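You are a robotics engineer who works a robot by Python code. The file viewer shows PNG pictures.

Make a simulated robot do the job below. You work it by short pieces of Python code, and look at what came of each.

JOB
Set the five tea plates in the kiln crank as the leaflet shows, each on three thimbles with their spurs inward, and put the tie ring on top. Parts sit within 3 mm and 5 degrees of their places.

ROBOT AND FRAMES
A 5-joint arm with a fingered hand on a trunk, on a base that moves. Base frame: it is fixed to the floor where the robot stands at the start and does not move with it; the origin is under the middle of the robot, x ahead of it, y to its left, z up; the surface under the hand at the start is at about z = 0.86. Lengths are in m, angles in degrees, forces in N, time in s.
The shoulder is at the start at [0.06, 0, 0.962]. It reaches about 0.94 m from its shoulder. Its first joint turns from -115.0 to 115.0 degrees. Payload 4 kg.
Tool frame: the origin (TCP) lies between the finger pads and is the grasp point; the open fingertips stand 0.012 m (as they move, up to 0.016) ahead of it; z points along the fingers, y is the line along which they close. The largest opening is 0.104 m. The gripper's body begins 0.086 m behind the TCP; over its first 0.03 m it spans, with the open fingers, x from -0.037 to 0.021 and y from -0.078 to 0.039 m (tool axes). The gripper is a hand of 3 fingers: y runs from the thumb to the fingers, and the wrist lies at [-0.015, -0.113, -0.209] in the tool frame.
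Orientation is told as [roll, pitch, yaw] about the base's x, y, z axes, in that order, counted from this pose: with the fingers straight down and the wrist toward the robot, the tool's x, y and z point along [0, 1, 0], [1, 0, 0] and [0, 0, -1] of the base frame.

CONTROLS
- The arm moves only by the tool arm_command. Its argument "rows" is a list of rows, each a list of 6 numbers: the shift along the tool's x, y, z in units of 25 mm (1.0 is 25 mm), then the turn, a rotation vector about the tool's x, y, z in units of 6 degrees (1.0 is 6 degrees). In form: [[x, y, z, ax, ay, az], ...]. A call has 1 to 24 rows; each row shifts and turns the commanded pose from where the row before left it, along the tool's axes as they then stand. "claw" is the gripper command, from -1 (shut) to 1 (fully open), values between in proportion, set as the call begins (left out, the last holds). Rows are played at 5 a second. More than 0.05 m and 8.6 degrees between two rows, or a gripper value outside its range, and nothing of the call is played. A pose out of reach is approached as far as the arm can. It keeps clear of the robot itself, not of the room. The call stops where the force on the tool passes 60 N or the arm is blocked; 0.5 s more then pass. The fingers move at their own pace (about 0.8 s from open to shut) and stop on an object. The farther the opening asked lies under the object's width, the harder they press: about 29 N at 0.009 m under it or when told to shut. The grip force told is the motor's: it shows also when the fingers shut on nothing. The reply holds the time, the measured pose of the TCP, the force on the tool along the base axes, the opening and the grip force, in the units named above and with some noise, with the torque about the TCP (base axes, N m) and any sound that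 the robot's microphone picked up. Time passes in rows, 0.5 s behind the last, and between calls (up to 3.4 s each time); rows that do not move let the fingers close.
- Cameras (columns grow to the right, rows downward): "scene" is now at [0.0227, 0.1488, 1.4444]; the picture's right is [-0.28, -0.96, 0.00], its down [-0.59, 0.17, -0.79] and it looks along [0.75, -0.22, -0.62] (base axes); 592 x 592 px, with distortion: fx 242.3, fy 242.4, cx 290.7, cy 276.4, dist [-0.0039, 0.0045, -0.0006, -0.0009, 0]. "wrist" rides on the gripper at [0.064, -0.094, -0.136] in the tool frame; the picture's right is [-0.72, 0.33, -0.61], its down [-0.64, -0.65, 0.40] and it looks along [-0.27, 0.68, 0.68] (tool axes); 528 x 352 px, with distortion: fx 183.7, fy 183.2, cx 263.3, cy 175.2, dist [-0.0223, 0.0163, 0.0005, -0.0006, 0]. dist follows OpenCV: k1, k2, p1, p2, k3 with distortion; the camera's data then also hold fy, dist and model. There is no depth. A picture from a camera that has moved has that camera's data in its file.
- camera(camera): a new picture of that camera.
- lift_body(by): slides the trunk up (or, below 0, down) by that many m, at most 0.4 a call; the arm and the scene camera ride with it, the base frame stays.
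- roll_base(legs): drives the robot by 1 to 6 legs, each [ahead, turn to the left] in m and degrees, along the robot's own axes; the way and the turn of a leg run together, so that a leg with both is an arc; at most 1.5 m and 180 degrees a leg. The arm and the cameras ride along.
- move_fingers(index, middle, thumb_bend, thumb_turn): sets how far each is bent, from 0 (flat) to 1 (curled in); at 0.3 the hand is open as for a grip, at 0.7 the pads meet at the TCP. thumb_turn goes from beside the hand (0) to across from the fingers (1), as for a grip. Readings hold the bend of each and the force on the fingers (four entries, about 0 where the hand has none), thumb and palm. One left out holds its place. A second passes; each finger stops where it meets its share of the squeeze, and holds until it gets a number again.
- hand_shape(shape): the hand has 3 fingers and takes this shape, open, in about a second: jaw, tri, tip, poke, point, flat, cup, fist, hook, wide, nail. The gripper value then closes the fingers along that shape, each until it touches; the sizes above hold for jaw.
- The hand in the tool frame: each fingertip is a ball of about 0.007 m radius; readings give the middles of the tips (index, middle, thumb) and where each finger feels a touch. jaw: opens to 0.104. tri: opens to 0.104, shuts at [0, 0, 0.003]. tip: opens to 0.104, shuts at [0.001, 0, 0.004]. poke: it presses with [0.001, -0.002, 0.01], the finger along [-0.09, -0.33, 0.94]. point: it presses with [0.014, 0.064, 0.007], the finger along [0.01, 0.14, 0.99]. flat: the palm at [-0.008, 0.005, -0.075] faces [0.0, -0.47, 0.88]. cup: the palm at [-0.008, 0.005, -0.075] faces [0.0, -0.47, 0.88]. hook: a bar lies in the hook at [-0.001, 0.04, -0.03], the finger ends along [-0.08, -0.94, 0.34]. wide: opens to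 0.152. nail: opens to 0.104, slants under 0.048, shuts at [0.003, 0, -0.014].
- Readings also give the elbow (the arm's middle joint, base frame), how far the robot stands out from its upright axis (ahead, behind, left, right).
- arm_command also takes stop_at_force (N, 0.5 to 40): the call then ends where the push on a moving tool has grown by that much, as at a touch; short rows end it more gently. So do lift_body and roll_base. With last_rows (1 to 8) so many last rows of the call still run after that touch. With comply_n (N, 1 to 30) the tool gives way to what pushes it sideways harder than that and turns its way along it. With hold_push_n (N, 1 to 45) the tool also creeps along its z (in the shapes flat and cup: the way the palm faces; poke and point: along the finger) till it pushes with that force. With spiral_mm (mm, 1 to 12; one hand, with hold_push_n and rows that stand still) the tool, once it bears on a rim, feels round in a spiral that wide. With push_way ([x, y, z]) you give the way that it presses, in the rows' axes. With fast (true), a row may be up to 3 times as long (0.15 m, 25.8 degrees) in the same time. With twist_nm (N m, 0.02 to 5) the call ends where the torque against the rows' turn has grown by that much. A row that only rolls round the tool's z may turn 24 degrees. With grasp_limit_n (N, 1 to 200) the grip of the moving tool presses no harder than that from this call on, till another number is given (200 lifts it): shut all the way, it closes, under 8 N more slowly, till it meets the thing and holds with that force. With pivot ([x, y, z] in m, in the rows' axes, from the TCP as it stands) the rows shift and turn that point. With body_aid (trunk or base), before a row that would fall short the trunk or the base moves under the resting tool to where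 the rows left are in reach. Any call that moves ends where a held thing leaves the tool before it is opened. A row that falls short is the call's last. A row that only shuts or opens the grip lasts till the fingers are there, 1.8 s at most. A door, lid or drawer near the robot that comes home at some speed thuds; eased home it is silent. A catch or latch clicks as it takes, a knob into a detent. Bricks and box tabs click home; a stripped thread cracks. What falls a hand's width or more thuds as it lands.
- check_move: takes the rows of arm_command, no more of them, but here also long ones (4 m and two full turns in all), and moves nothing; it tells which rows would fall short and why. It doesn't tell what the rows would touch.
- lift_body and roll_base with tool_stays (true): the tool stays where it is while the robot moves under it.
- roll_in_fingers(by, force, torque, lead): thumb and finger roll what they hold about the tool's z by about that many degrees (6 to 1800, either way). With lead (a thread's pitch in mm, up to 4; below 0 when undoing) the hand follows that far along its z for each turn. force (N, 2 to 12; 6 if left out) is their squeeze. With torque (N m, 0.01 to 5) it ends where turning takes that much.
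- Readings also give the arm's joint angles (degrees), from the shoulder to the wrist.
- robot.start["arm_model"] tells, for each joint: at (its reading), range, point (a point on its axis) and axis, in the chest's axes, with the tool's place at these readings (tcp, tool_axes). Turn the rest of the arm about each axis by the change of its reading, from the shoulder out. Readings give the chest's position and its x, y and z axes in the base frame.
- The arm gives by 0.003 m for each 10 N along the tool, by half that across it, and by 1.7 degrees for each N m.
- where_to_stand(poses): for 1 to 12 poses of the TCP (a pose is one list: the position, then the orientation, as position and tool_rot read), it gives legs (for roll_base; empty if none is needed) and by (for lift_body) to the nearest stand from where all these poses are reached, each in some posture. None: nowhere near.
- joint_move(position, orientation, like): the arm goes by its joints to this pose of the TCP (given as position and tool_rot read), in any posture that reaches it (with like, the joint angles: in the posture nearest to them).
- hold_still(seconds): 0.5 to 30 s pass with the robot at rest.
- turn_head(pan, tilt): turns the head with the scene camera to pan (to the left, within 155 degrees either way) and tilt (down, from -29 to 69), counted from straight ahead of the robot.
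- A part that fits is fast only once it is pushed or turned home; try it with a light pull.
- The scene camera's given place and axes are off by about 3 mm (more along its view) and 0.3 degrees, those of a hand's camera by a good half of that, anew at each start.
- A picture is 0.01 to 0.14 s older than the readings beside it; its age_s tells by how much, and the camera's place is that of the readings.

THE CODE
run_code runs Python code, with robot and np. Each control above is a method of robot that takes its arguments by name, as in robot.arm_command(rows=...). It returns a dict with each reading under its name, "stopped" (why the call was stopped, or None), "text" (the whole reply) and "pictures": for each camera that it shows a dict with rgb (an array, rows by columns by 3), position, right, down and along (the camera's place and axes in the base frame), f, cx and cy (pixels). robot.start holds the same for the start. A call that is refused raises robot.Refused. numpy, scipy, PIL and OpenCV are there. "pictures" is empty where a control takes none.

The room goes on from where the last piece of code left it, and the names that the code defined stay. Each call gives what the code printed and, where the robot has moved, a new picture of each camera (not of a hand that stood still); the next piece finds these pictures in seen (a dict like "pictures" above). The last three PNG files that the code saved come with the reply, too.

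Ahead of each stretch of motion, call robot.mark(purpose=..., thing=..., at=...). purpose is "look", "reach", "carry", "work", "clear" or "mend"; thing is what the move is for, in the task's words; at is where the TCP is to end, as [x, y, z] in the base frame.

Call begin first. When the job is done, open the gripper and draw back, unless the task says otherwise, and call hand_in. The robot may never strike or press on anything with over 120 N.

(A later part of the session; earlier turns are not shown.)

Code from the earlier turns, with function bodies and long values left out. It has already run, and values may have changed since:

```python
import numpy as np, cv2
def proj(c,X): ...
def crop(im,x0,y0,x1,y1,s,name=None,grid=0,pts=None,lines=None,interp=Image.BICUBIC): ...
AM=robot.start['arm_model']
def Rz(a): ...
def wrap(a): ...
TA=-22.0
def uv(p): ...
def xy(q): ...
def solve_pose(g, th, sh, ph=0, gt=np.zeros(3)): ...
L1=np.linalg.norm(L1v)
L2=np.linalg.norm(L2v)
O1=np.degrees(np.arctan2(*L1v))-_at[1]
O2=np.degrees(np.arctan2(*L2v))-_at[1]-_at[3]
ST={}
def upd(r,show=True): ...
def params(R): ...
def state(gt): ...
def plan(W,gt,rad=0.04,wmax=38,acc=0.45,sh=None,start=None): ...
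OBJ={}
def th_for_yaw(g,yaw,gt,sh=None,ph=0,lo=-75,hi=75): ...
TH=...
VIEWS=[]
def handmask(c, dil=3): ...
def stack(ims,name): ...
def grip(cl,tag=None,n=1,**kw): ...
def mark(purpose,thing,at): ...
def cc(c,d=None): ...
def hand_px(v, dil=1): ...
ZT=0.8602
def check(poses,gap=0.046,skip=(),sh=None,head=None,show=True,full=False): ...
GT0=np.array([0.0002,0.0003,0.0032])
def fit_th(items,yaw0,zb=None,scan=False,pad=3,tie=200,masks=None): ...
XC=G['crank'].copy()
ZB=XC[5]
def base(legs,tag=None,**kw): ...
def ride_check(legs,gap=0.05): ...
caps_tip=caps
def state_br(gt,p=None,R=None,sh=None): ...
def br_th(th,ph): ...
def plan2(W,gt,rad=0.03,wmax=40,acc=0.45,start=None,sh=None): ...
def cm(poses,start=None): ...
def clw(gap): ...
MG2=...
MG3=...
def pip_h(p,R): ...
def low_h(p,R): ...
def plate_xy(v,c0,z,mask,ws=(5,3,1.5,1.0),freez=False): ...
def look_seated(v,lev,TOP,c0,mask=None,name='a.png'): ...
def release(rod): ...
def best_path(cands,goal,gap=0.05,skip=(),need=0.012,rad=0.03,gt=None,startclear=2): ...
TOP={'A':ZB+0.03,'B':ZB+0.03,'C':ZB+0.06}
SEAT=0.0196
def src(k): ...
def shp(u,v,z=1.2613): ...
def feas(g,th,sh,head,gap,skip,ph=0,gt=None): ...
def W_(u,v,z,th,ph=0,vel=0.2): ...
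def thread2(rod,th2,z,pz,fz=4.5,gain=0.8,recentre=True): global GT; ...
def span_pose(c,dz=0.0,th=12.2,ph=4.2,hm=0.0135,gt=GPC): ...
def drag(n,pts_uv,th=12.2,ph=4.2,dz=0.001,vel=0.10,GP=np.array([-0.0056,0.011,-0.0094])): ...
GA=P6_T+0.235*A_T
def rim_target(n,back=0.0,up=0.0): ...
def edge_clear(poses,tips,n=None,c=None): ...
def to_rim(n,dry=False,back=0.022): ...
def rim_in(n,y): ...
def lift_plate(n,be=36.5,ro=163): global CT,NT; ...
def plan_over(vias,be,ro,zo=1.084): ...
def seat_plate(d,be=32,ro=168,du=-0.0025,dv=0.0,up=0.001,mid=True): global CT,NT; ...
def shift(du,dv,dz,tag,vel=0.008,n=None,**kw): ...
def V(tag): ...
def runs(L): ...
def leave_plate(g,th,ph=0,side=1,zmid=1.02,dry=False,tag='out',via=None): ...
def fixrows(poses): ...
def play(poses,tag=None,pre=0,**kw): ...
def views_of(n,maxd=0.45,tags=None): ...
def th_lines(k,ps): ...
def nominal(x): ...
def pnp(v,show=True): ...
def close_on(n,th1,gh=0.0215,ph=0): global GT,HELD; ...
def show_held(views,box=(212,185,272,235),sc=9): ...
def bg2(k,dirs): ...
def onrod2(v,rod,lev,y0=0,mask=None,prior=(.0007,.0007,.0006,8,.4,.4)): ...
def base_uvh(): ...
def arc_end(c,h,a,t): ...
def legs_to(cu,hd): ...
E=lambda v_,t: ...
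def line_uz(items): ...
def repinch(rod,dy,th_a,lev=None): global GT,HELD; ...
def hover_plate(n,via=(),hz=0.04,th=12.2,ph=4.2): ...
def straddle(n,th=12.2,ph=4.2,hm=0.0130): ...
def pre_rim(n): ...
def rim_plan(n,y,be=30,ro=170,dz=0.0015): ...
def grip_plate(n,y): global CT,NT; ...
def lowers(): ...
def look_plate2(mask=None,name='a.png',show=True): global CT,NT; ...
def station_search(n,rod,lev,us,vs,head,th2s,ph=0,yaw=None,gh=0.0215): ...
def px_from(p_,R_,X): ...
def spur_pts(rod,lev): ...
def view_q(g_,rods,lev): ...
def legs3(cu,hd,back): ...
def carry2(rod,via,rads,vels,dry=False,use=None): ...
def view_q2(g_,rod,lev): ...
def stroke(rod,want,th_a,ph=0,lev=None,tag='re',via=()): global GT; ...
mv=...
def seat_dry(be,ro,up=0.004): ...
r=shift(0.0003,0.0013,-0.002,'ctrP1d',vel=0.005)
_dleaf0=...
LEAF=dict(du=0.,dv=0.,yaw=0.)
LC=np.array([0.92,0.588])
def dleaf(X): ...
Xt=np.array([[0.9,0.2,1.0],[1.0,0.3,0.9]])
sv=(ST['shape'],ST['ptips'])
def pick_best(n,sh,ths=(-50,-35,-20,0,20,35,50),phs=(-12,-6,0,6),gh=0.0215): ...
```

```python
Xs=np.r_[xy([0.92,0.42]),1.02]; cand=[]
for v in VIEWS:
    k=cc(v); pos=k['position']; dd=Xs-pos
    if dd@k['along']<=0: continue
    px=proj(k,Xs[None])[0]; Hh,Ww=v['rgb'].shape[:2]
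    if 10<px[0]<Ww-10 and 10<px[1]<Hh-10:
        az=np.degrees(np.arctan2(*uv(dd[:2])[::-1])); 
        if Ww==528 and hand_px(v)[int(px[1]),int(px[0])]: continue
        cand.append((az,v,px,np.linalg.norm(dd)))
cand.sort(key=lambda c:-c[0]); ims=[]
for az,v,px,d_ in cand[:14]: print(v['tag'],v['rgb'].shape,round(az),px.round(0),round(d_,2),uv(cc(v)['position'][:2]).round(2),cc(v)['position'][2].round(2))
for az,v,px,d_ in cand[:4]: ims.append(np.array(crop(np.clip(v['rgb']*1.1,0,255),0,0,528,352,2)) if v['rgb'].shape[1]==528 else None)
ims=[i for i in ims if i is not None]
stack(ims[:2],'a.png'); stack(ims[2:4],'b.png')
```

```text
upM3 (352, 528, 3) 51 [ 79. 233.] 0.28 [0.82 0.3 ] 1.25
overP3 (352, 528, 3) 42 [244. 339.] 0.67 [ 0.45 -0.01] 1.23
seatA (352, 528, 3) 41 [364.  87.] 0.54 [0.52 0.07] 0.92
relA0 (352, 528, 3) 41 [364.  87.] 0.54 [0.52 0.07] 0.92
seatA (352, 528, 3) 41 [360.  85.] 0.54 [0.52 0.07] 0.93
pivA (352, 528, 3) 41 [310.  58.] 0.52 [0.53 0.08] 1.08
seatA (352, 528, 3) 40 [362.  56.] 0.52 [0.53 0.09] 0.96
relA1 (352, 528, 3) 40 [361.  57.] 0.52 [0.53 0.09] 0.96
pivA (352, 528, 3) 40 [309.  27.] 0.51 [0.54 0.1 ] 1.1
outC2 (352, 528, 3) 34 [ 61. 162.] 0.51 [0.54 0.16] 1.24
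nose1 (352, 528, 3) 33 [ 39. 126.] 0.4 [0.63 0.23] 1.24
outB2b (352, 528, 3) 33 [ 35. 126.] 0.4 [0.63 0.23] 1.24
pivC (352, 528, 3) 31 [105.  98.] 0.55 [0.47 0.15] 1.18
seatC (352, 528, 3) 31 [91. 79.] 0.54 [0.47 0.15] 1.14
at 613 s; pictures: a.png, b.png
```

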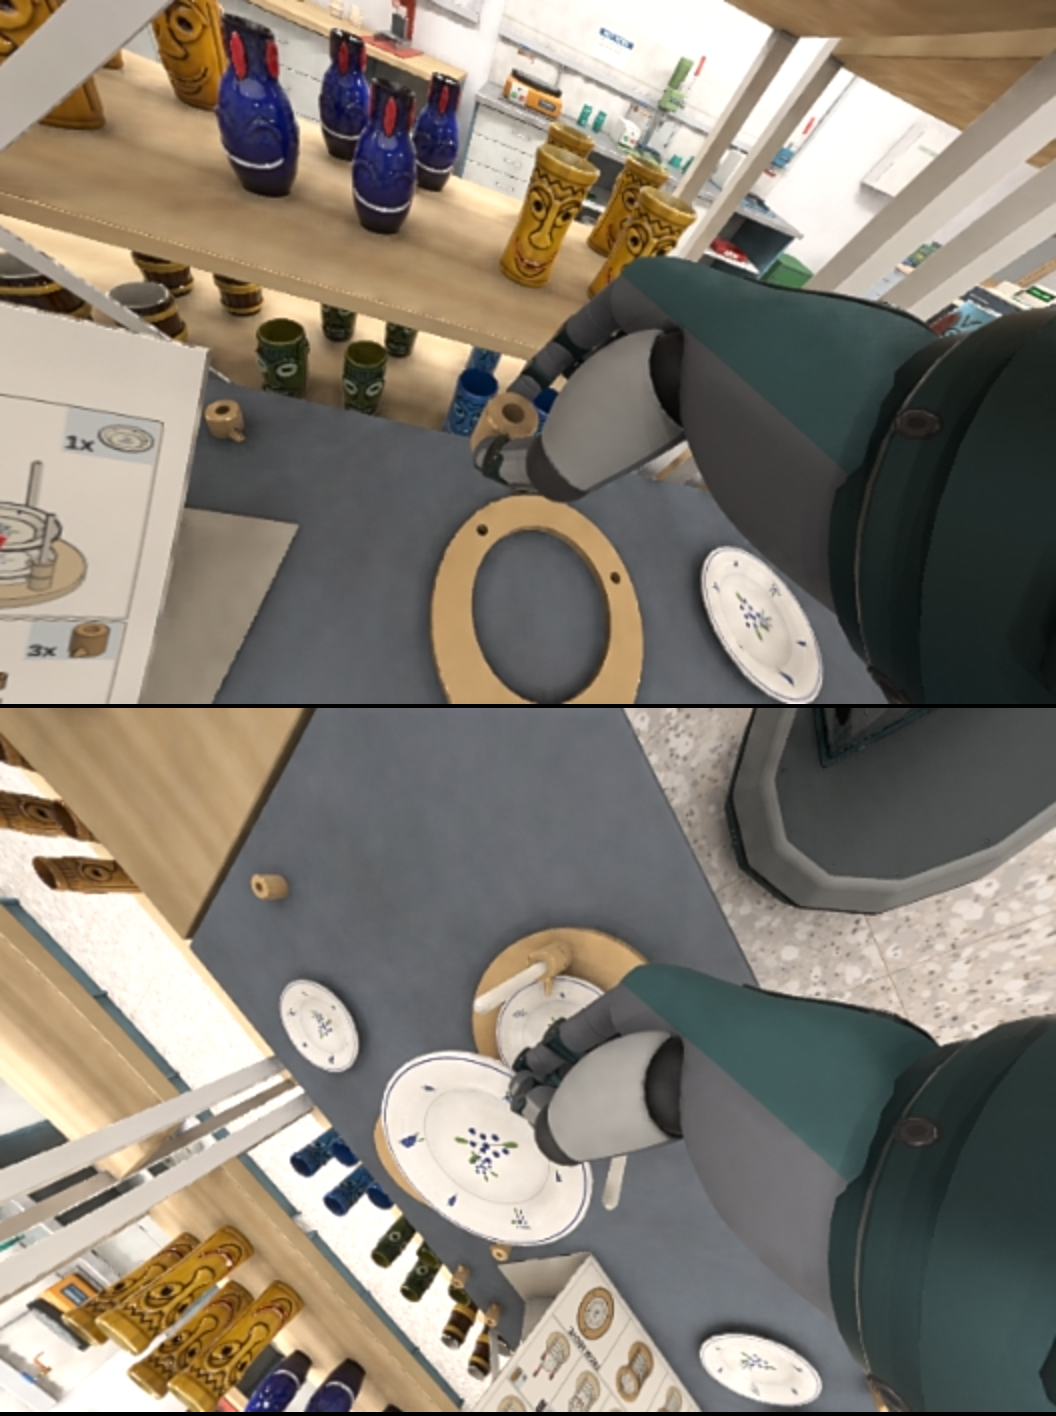

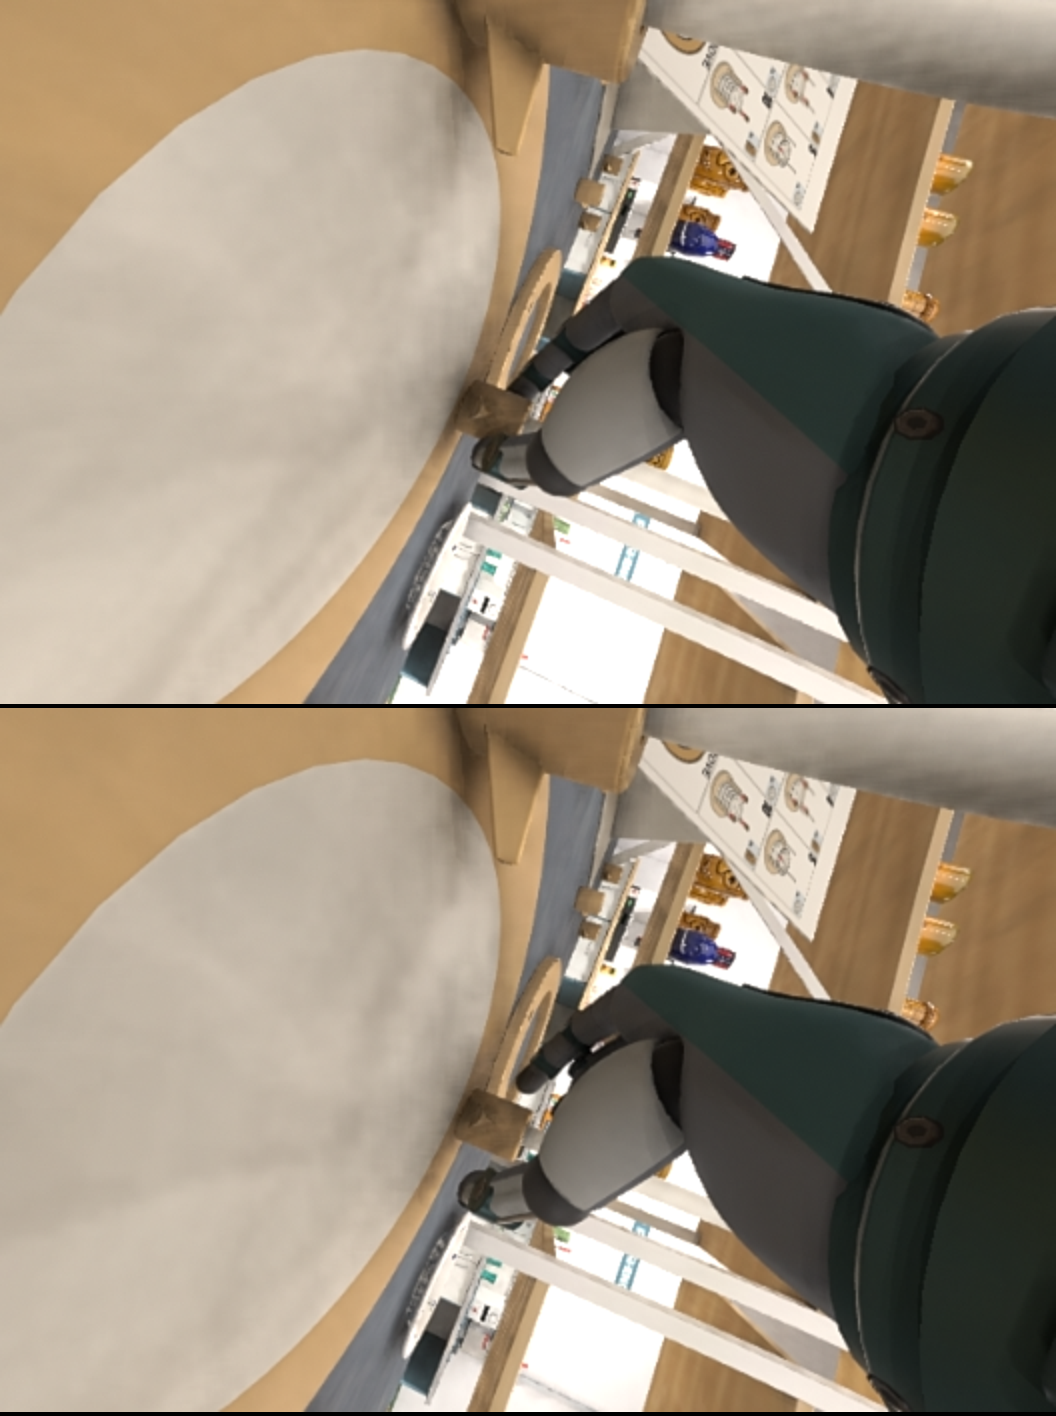

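```python
ST['ptips']=np.array(ST['r']['fingertips'])
g=np.r_[xy([0.54,0.4235]),1.17]; s=state_br(GA); be,ro=br_th(-4,12); print(uv(s[:2]),s[2:],be,ro)
poses,c_=leave_plate(g,-4,ph=12,via=[[*xy([0.49,0.24]),1.06,0.5*(s[3]+be)-4,s[4]+0.4*(ro-s[4])],[*xy([0.53,0.36]),1.15,be,s[4]+0.8*(ro-s[4])]])
print(len(poses),c_)
for p_,R_ in poses[::2]: print(uv(p_[:2]).round(3),p_[2].round(3),np.round(params(R_),1),round(low_h(p_,R_)-(ZB+0.06+SEAT+0.0007-ZB)*1000,1))
cm(poses)
```

```text
[0.529 0.097] [  0.9861  32.1937 160.938 ] 25.25598040508399 -9.199962444382155
27 rows; joint margins [79. 35. 28. 81. 11.] | clear: sC 36(ftip@5) rodC 44(ftip@5) sB 75(ftip@0) rodB 84(ftip@0) crank 90(ftip@0)
29 (np.float64(0.03560870336048483), np.float64(11.427834625494341))
[0.549 0.079] 1.006 [165.1  25.   65.7] 1.4
[0.532 0.086] 1.008 [165.   25.   65.4] 2.8
[0.512 0.107] 1.016 [173.6  27.6  61.3] 11.9
[0.518 0.145] 1.029 [-166.6   33.    54.8] 27.0
[0.521 0.183] 1.041 [-150.1   34.5   48. ] 41.8
[0.521 0.221] 1.053 [-135.2   33.6   41.5] 56.6
[0.52  0.257] 1.066 [-120.8   31.7   35.5] 72.3
[0.518 0.29 ] 1.079 [-106.7   28.9   30. ] 89.0
[0.516 0.32 ] 1.093 [-92.5  25.5  24.9] 106.7
[0.514 0.347] 1.107 [-78.4  21.4  20.3] 125.1
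[0.512 0.37 ] 1.122 [-64.3  16.5  16.5] 143.5
[0.514 0.391] 1.142 [-50.   11.1  13.8] 166.3
[0.527 0.412] 1.173 [-35.7   5.3  12.2] 199.3
[0.541 0.428] 1.194 [-21.4  -0.9  11.8] 221.9
[0.54  0.424] 1.173 [-15.5  -4.   12. ] 201.6
every row is in reach
fingertips at the last pose, as now bent (base frame): [[0.689, 0.188, 1.162], [0.681, 0.172, 1.165], [0.68, 0.186, 1.181]]
at 613 s; pictures: scene, wrist
```

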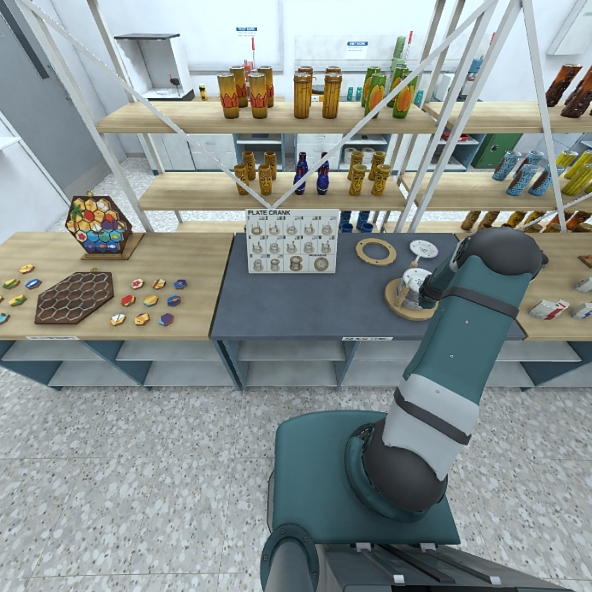

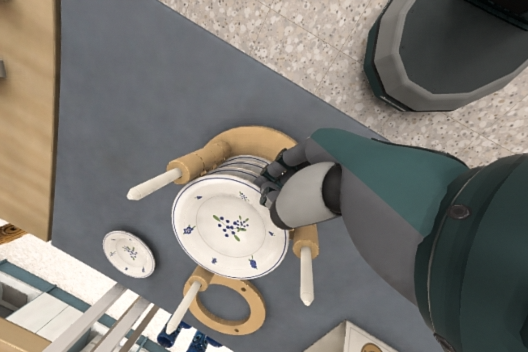

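```python
zd=ST['R'][:,2]*[1,1,0]; zd/=np.linalg.norm(zd); pe,Re,yw,al=solve_pose(g,-4,ST['sh'],12,GT0); e=pe+Re@GA
W=[[*(s[:3]-0.022*zd+[0,0,0.0015]),s[3],s[4],0.04],[*(s[:3]-0.05*zd+[0,0,0.007]),s[3]-2,s[4]-3,0.08],[*xy([0.49,0.24]),1.07,0.5*(s[3]+be)-4,s[4]+0.4*(ro-s[4]),0.22],[*e,be,ro,0.2]]
poses=plan2(W,GA,rad=[0.008,0.02,0.1],wmax=42); c_=check(poses[2:]); assert c_[0]>0.02 and c_[1]>2
mark('clear','tea plate',poses[9][0]); r=play(poses[:10],'out4'); print(r['finger forces'],r['stopped'])
v=ST['c']; m_=MG3|MG2|handmask(v,3); off,d,y=look_seated(v,3,TOP,ST['plate_c'],mask=m_)
y2,q_,pts=plate_xy(v,ST['plate_c']+d[:2],ZB+0.09+SEAT+d[2],m_); print('fixed z',(uv(y2[:2]-XC[:2]-d[:2])*1000).round(1),q_)
```

```text
27 rows; joint margins [79. 37. 29. 84. 11.] | clear: sC 37(ftip@5) rodC 44(ftip@5) sB 75(ftip@0) rodB 84(ftip@0) crank 90(ftip@0)
t 615.7 F [0.8, 0.7, -0.2] gap 0.0055 0.1  {'stops so far': 1}
  err mm [-0.4 -0.4  0.4] deg [-0.09  0.16  0.24]
[0.0, 0.1, 0.1, 0.1, 0.0, 0.1] None
crank off mm [ 1.03  0.18 -0.01] {'A': 48, 'B': 48, 'C': 44, 'base': 32, 'disc': 0} med 0.11
(105, 86, np.float64(0.068)) plate - crank (uv mm) [-0.2 -2.1] z 18.2
fixed z [-0.8 -1.4] (104, 86, np.float64(0.162))
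at 616 s; pictures: scene, wrist, a.png
```

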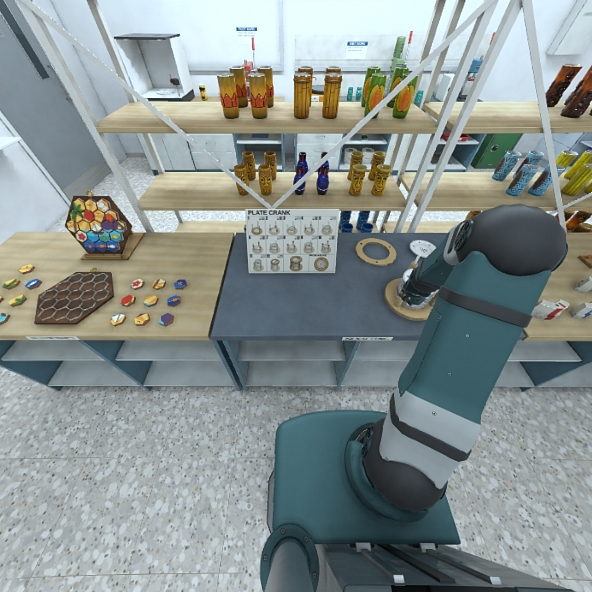

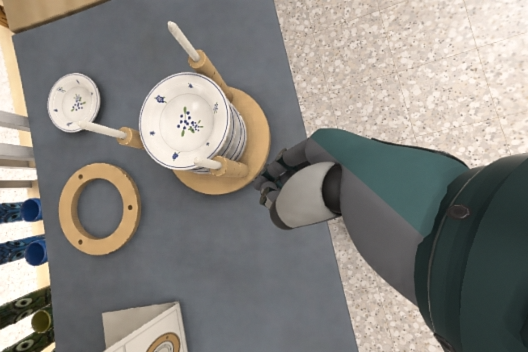

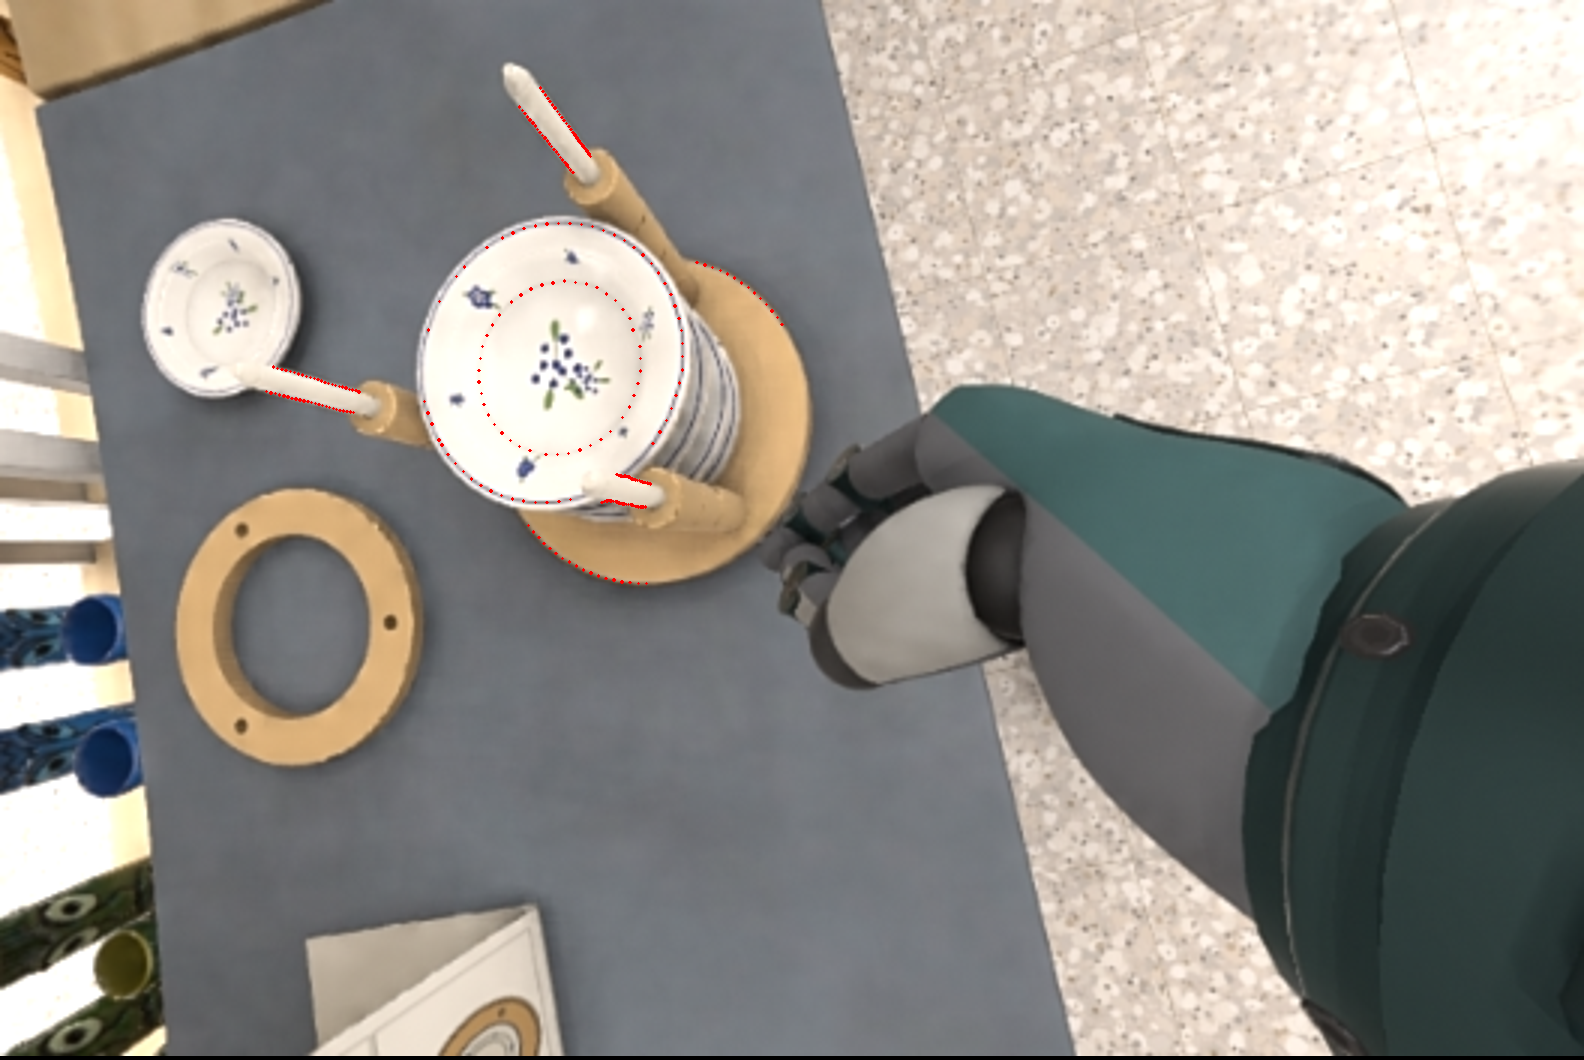

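```python
OBJ['pl']=(np.array(ST['plate_c']),0.0705,ST['plate_top']+0.001)
mark('reach','leaflet',np.r_[xy([0.91,0.588]),1.105]); play(poses[10:],'ride4')
r=robot.hand_shape(shape='jaw'); upd(r); ST['shape']='jaw'; ST['ptips']=np.array(r['fingertips']); print(r['fingertips'])
c,h=base_uvh(); print(c,h)
t=80; ch=(0.588-c[1])/np.sin(np.radians(t/2))/2; a=ch*np.radians(t)/2/np.sin(np.radians(t/2))
legs=[[a,t],[a,-t-h]]; print(legs,ride_check(legs))
```

```text
t 619.9 F [-0.3, 0.0, 0.6] gap 0.0055 0.1  {'stops so far': 1}
  err mm [-0.6 -0.6  0.3] deg [-0.06  0.01  0.03]
t 620.8 stop None p [0.6596, 0.1895, 1.1743] [-4.0, 11.9, -15.6] F [0.8, -0.8, -0.5] [0.0, -0.02, -0.01] gap 0.0969 0.1
[[0.0067, 0.0566, 0.003], [-0.0108, 0.0581, 0.0035], [0.0003, -0.0554, 0.0021]]
[-0.0496  0.4222] -0.1999999999999993
ride: arm (np.float64(0.118), 'leaf', 'ftip') base to uprights 0.05 end uv [0.1486 0.5876] shoulder [0.2073 0.5893] head -1.4210854715202004e-14 tcp [0.7387 0.5902]
[[np.float64(0.14009386845346272), 80], [np.float64(0.14009386845346272), -79.8]] (np.float64(0.118), np.float64(0.05))
at 621 s; pictures: scene, wrist
```

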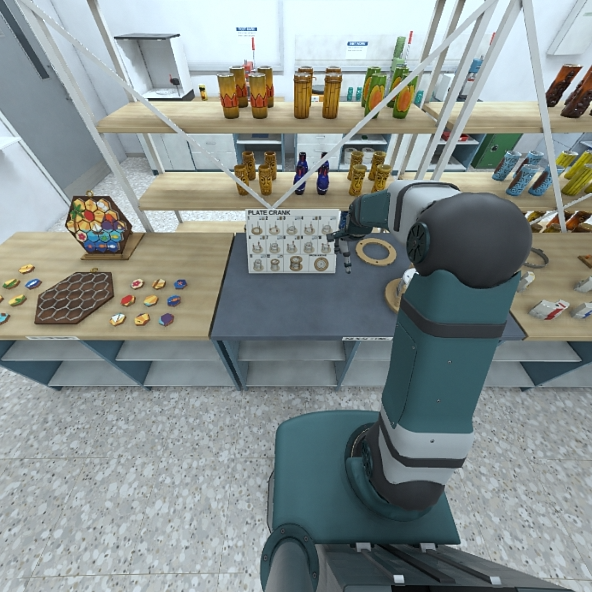

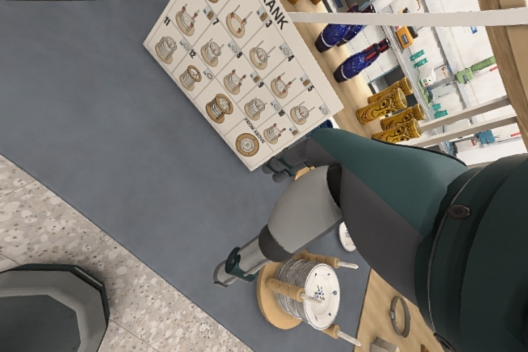

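```python
r=base(legs+[[0.025,0]],'rideLeaf'); print(r['stopped'],base_uvh())
```

```text
t 631.4 stop None p [0.9297, 0.2642, 1.1737] [-4.0, 12.0, -15.2] F [0.3, -0.2, 0.0] [0.02, 0.01, -0.01] gap 0.0983 0.2
base [0.3814, 0.4807, -21.7] shoulder uv [0.2309 0.5895] 1.2608819999999998 head 0.3000000000000007 q [1.0, 19.5, 0.0, 104.4, 0.0, 30.8, -9.1] {'stops so far': 1}
None (array([0.1736, 0.5886]), 0.3000000000000007)
at 634 s; pictures: scene, wrist
```

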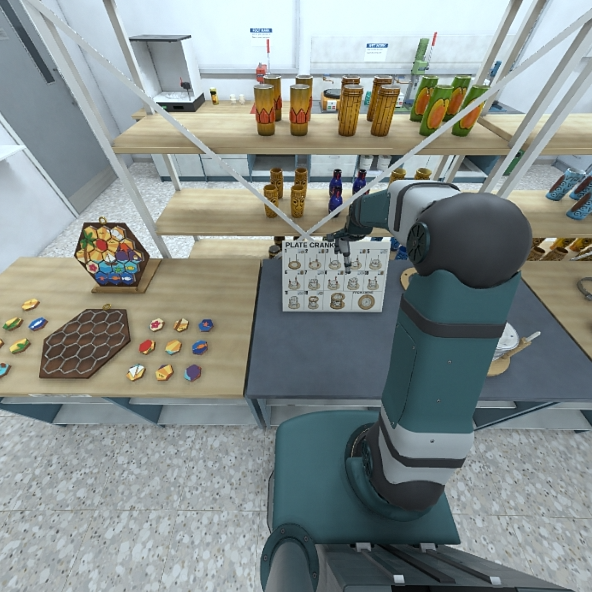

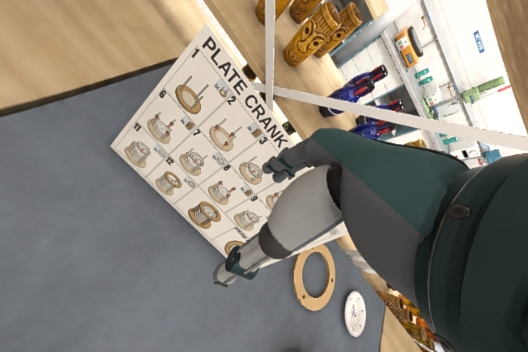

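```python
def leaf_pts(du=0,dv=0,yaw=0):
    P_=[[0.769+0.151*t,v_,ZT+0.2633*t] for t in np.linspace(0,1,9) for v_ in (0.378,0.797)]+[[u_,v_,z_] for v_ in np.linspace(0.378,0.797,13) for u_,z_ in ((0.769,ZT),(0.92,1.1235))]
    P_=np.array(P_); w=(P_[:,:2]-LC)@Rz(yaw)[:2,:2].T+LC+[du,dv]; return np.c_[xy(w),P_[:,2]]
v=ST['c']; k=cc(v); v0=V('ride4')
stack([np.array(crop(v['rgb'],90,10,370,270,4,pts=proj(k,leaf_pts()),grid=20)),np.array(crop(v0['rgb'],130,0,370,190,4,pts=proj(cc(v0),leaf_pts()),grid=20))],'a.png')
for ph_ in (10,15,20,25,30):
  for u_ in (0.909,0.60,0.57):
    try:
        p_,R_,yw,al=solve_pose(np.r_[xy([u_,0.588]),1.105],-4,ST['sh'],ph_,GT0); rs,m=check([(p_,R_)],0.05,show=False,full=True); print(ph_,u_,round(yw-TA,1),np.round(m) if rs!=-1 else 'ik')
    except Exception as e: print(ph_,u_,'nopose')
```

```text
10 0.909 6.1 [111.  65.  69.  80. 163.]
10 0.6 5.3 [110.  21.   6. 106. 163.]
10 0.57 5.1 [110.  16.   1. 107. 163.]
15 0.909 7.6 [111.  68.  62.  71. 162.]
15 0.6 6.9 [110.  23.  10.  99. 162.]
15 0.57 6.8 [110.  19.   5. 100. 162.]
20 0.909 10.1 [111.  73.  53.  62. 159.]
20 0.6 9.5 [110.  25.  14.  93. 159.]
20 0.57 9.4 [110.  21.   9.  94. 159.]
25 0.909 14.5 [111.  78.  42.  52. 155.]
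25 0.6 14.1 [111.  28.  18.  86. 155.]
25 0.57 14.0 [111.  24.  12.  88. 155.]
30 0.909 24.5 [112.  86.  27.  40. 145.]
30 0.6 24.6 [112.  31.  22.  81. 145.]
30 0.57 24.6 [112.  26.  16.  82. 145.]
at 634 s; pictures: a.png
```

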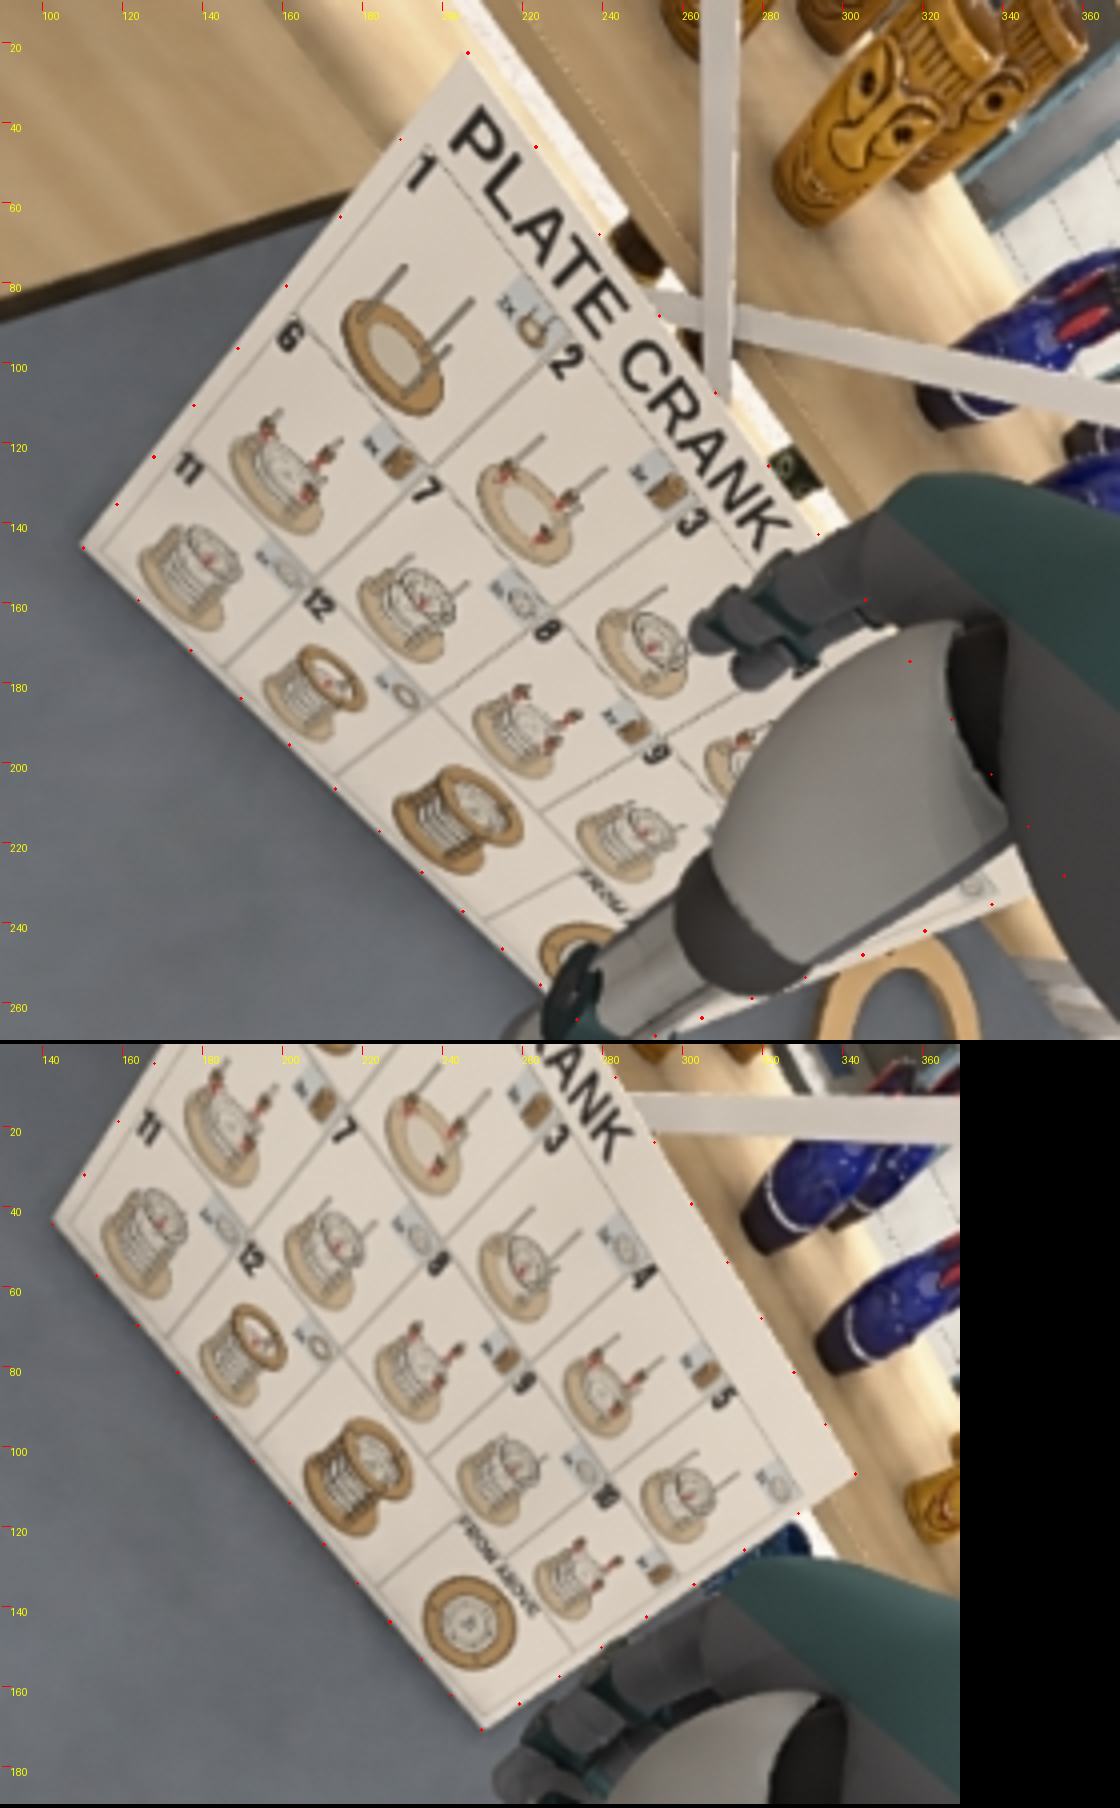

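```python
PHL=22; gl=np.r_[xy([0.9122,0.588]),1.1072]; THL=th_for_yaw(gl,TA,GT0,ph=PHL); print(THL)
dn=np.r_[xy([-0.498,0]),-0.867]
mv=plan([[*(gl-0.068*dn),THL,PHL,0.18]],GT0); ST['ptips']=np.array([[0.006,0.033,0.004],[-0.011,0.033,0.004],[0,-0.033,0.003]]); c_=check(mv); assert c_[0]>0.015 and c_[1]>3
mark('reach','leaflet',gl); play(mv,'overLeaf',claw=clw(0.052)); print(ST['r']['fingertips'])
v=ST['c']; k=cc(v)
for n in ('M4','X1','X2'): print(n,proj(k,np.r_[TH[n][:2],ZT+0.03][None]))
stack([np.array(crop(v['rgb'],60,20,400,330,4,pts=proj(k,leaf_pts()),grid=20))],'a.png')
```

```text
-0.4316571664090563
OUT OF REACH row 7
Traceback (most recent call last):
  File "code322", line 3, in <module>
    mv=plan([[*(gl-0.068*dn),THL,PHL,0.18]],GT0); ST['ptips']=np.array([[0.006,0.033,0.004],[-0.011,0.033,0.004],[0,-0.033,0.003]]); c_=check(mv); assert c_[0]>0.015 and c_[1]>3
                                                                                                                                                          ^^^^^^^^^^^^^^^^^^^^^^^
AssertionError
at 634 s; pictures: none, as the robot has not moved
```

```python
PHL=20; THL=th_for_yaw(gl,TA,GT0,ph=PHL)
mv=plan([[*(gl-0.056*dn-np.r_[xy([0.006,0]),0]),THL,14,0.18]],GT0); c_=check(mv); assert c_[0]>0.012 and c_[1]>3
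mv2=plan([[*gl,THL,PHL,0.05]],GT0,start=[*(gl-0.056*dn-np.r_[xy([0.006,0]),0]),THL,14]); check(mv2)
mark('reach','leaflet',gl); play(mv,'overLeaf',claw=clw(0.052)); print(ST['r']['fingertips'])
v=ST['c']; k=cc(v)
for n in ('M4','X1','X2'): print(n,proj(k,np.r_[TH[n][:2],ZT+0.03][None]))
stack([np.array(crop(v['rgb'],60,20,400,330,4,pts=proj(k,leaf_pts()),grid=20))],'a.png')
```

```text
7 rows; joint margins [110.  39.  45.  62. 163.] | clear: leaf 20(ftip@5) shelf 109(palm@6) X1 257(ftip@6) M4 269(ftip@6) table 279(ftip@6)
6 rows; joint margins [110.  71.  50.  61. 170.] | clear: leaf -23(ftip@5) shelf 111(palm@0) X1 214(ftip@5) table 227(ftip@5) M4 229(ftip@5)
t 636.6 F [0.5, 0.2, 0.4] gap 0.0357 0.1  {'stops so far': 1}
  err mm [1.1 1.1 2. ] deg [ 0.06 -0.01 -0.07]
[[0.0056, 0.025, 0.0038], [-0.0112, 0.0239, 0.003], [-0.0006, -0.0255, 0.003]]
M4 [[254.7306 208.5716]]
X1 [[210.4292 171.7408]]
X2 [[167.7876 129.8635]]
at 637 s; pictures: scene, wrist, a.png
```

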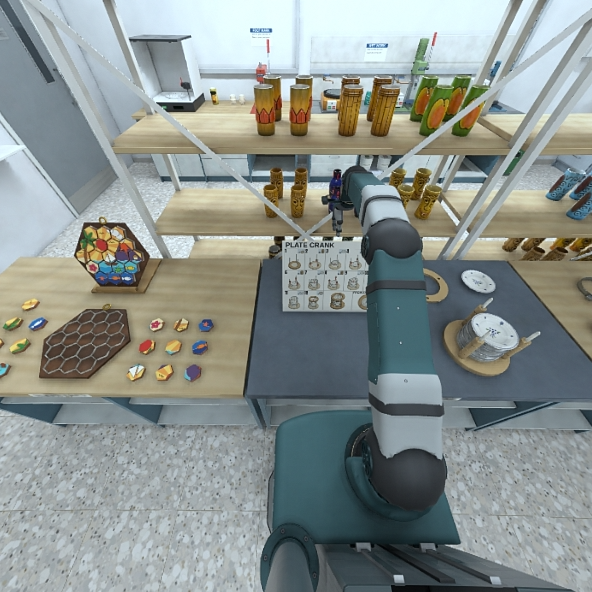

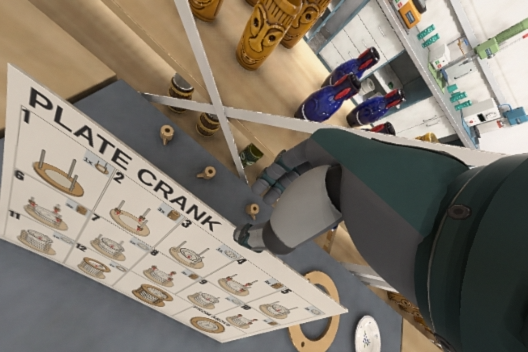

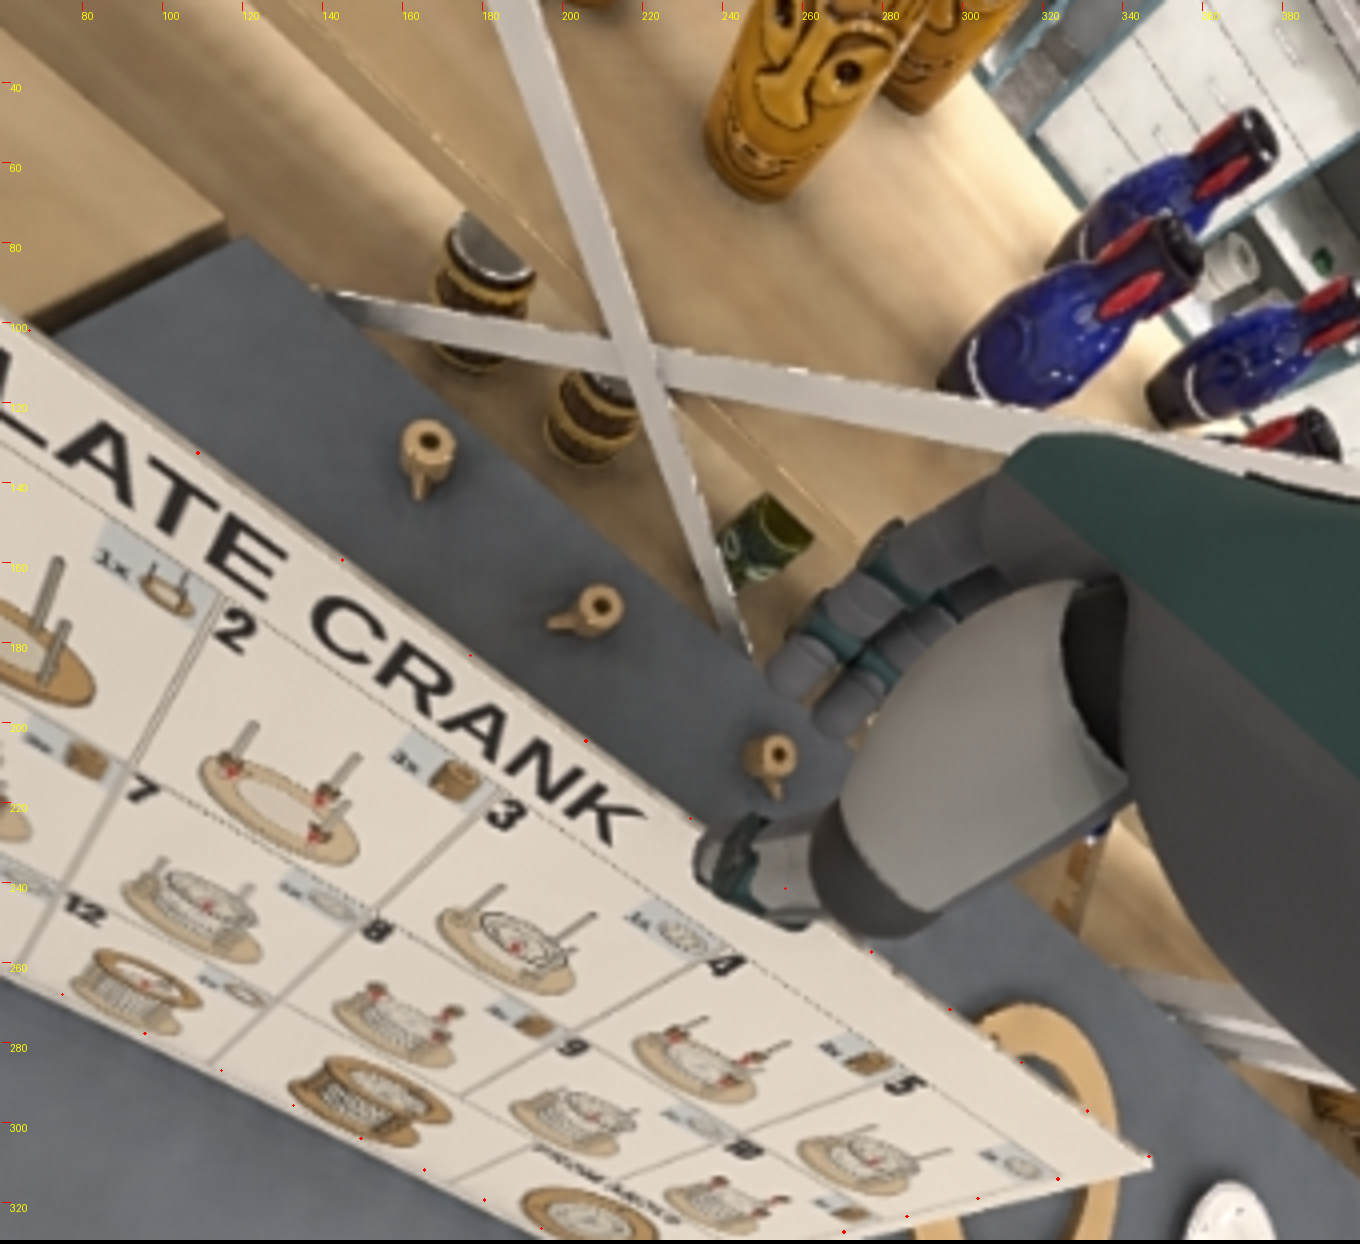

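```python
for n in ('M4','X1','X2'):
    z,sd,rms,pats=fit_th([(v,TH[n][:2])],TH[n][2],scan=TH[n][2] is None); print(n,uv(z[1:3]).round(4),round(float(wrap(z[0]-TA)),1),sd[0].round(1),round(rms,1),'before',uv(TH[n][:2]).round(4),TH[n][2] and wrap(TH[n][2]-TA))
    if n=='X1': TH[n]=[z[1],z[2],float(wrap(z[0]))]; OBJ[n]=(np.array(z[1:3]),0.02,0.89)
mv2=plan([[*(gl-0.032*dn),THL,16,0.05],[*gl,THL,PHL,0.04]],GT0,rad=0.01)
for p_,R_ in mv2:
    tp=[p_+R_@np.array(t) for t in ST['r']['fingertips']]; nn=np.r_[xy([0.867,0]),-0.498]; top=np.r_[xy([0.92,0.588]),1.1235]
    print([(round((t-top)@nn*1000),round((t-top)@dn*1000)) for t in tp])
r=play(mv2+[mv2[-1]],'atLeaf',stop_at_force=3); print(r['stopped'],r['finger forces'],r.get('touch'))
```

```text
M4 [1.04   0.4806] -124.9 0.7 2.1 before [1.0399 0.4794] -125.93280928202398
X1 [1.0427 0.6279] 145.2 0.5 2.1 before [1.042 0.626] None
X2 [1.0541 0.7577] -149.6 0.5 2.5 before [1.0554 0.7566] -147.67160733849414
[(21, -36), (20, -37), (-28, -24)]
[(24, -26), (22, -27), (-25, -15)]
[(25, -17), (24, -18), (-24, -6)]
[(26, -9), (24, -9), (-24, 2)]
[(26, 0), (24, -1), (-24, 9)]
[(26, 8), (24, 7), (-24, 17)]
[(26, 14), (25, 14), (-24, 22)]
t 639.2 F [-0.2, 0.3, 0.4] gap 0.0357 0.0  {'stops so far': 1}
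  err mm [-0.9 -0.4 -0.6] deg [-0.14 -0.22  0.09]
None [0.0, 0.0, 0.1, 0.0, 0.0, 0.0] None
at 639 s; pictures: scene, wrist
```

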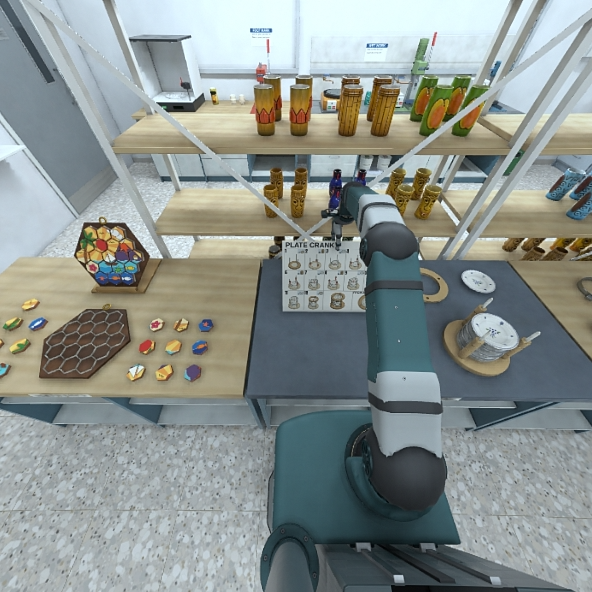

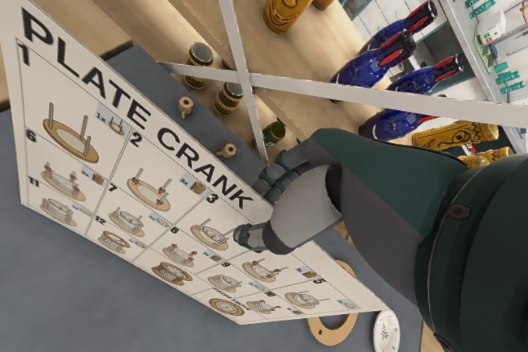

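```python
r=grip(-1,'gripLeaf',grasp_limit_n=6); print(r.get('touch'))
s=state(GT0); ST['ptips']=np.array(r['fingertips'])
mark('carry','leaflet',np.r_[xy([0.60,0.588]),s[2]])
if max(r['finger forces'])>2:
    mv=plan([[*(s[:2]+xy([-0.015,0])),s[2],THL,PHL,0.015]],GT0); r=play(mv+[mv[-1]],'pullLeaf',stop_at_force=5); print(r['stopped'],r['finger forces'],r['fingertips'],r.get('mean force'),uv(state(GT0)[:2]-s[:2])*1000)
v=ST['c']; stack([np.array(crop(v['rgb'],0,0,400,352,3,pts=proj(cc(v),leaf_pts()),grid=20))],'a.png')
```

```text
t 640.8 stop None p [1.0673, 0.202, 1.1096] [-0.4, 19.8, -21.9] F [0.4, 0.6, -0.7] [0.03, -0.01, -0.01] gap 0.0001 5.7
  tips [[0.0058, 0.0038, 0.0043], [-0.0116, 0.0052, 0.0038], [-0.0002, -0.0107, 0.0033]] ff [4.8, 1.4, 0.0, 0.1, 5.5, 0.0]
[[0.0058, -0.0005, 0.0041], [-0.0118, -0.002, 0.0033], [0.0006, -0.0032, 0.0036]]
t 642.4 F [0.3, -0.5, 0.6] gap 0.0001 6.0  {'stops so far': 1}
  err mm [-0.5 -1.  -0.3] deg [0.13 0.36 0.09]
None [4.4, 1.5, 0.0, 0.1, 6.2, 0.0] [[0.0058, 0.0038, 0.0043], [-0.0116, 0.0052, 0.0038], [-0.0002, -0.0107, 0.0033]] None [-15.1341  -1.1569]
at 642 s; pictures: scene, wrist, a.png
```

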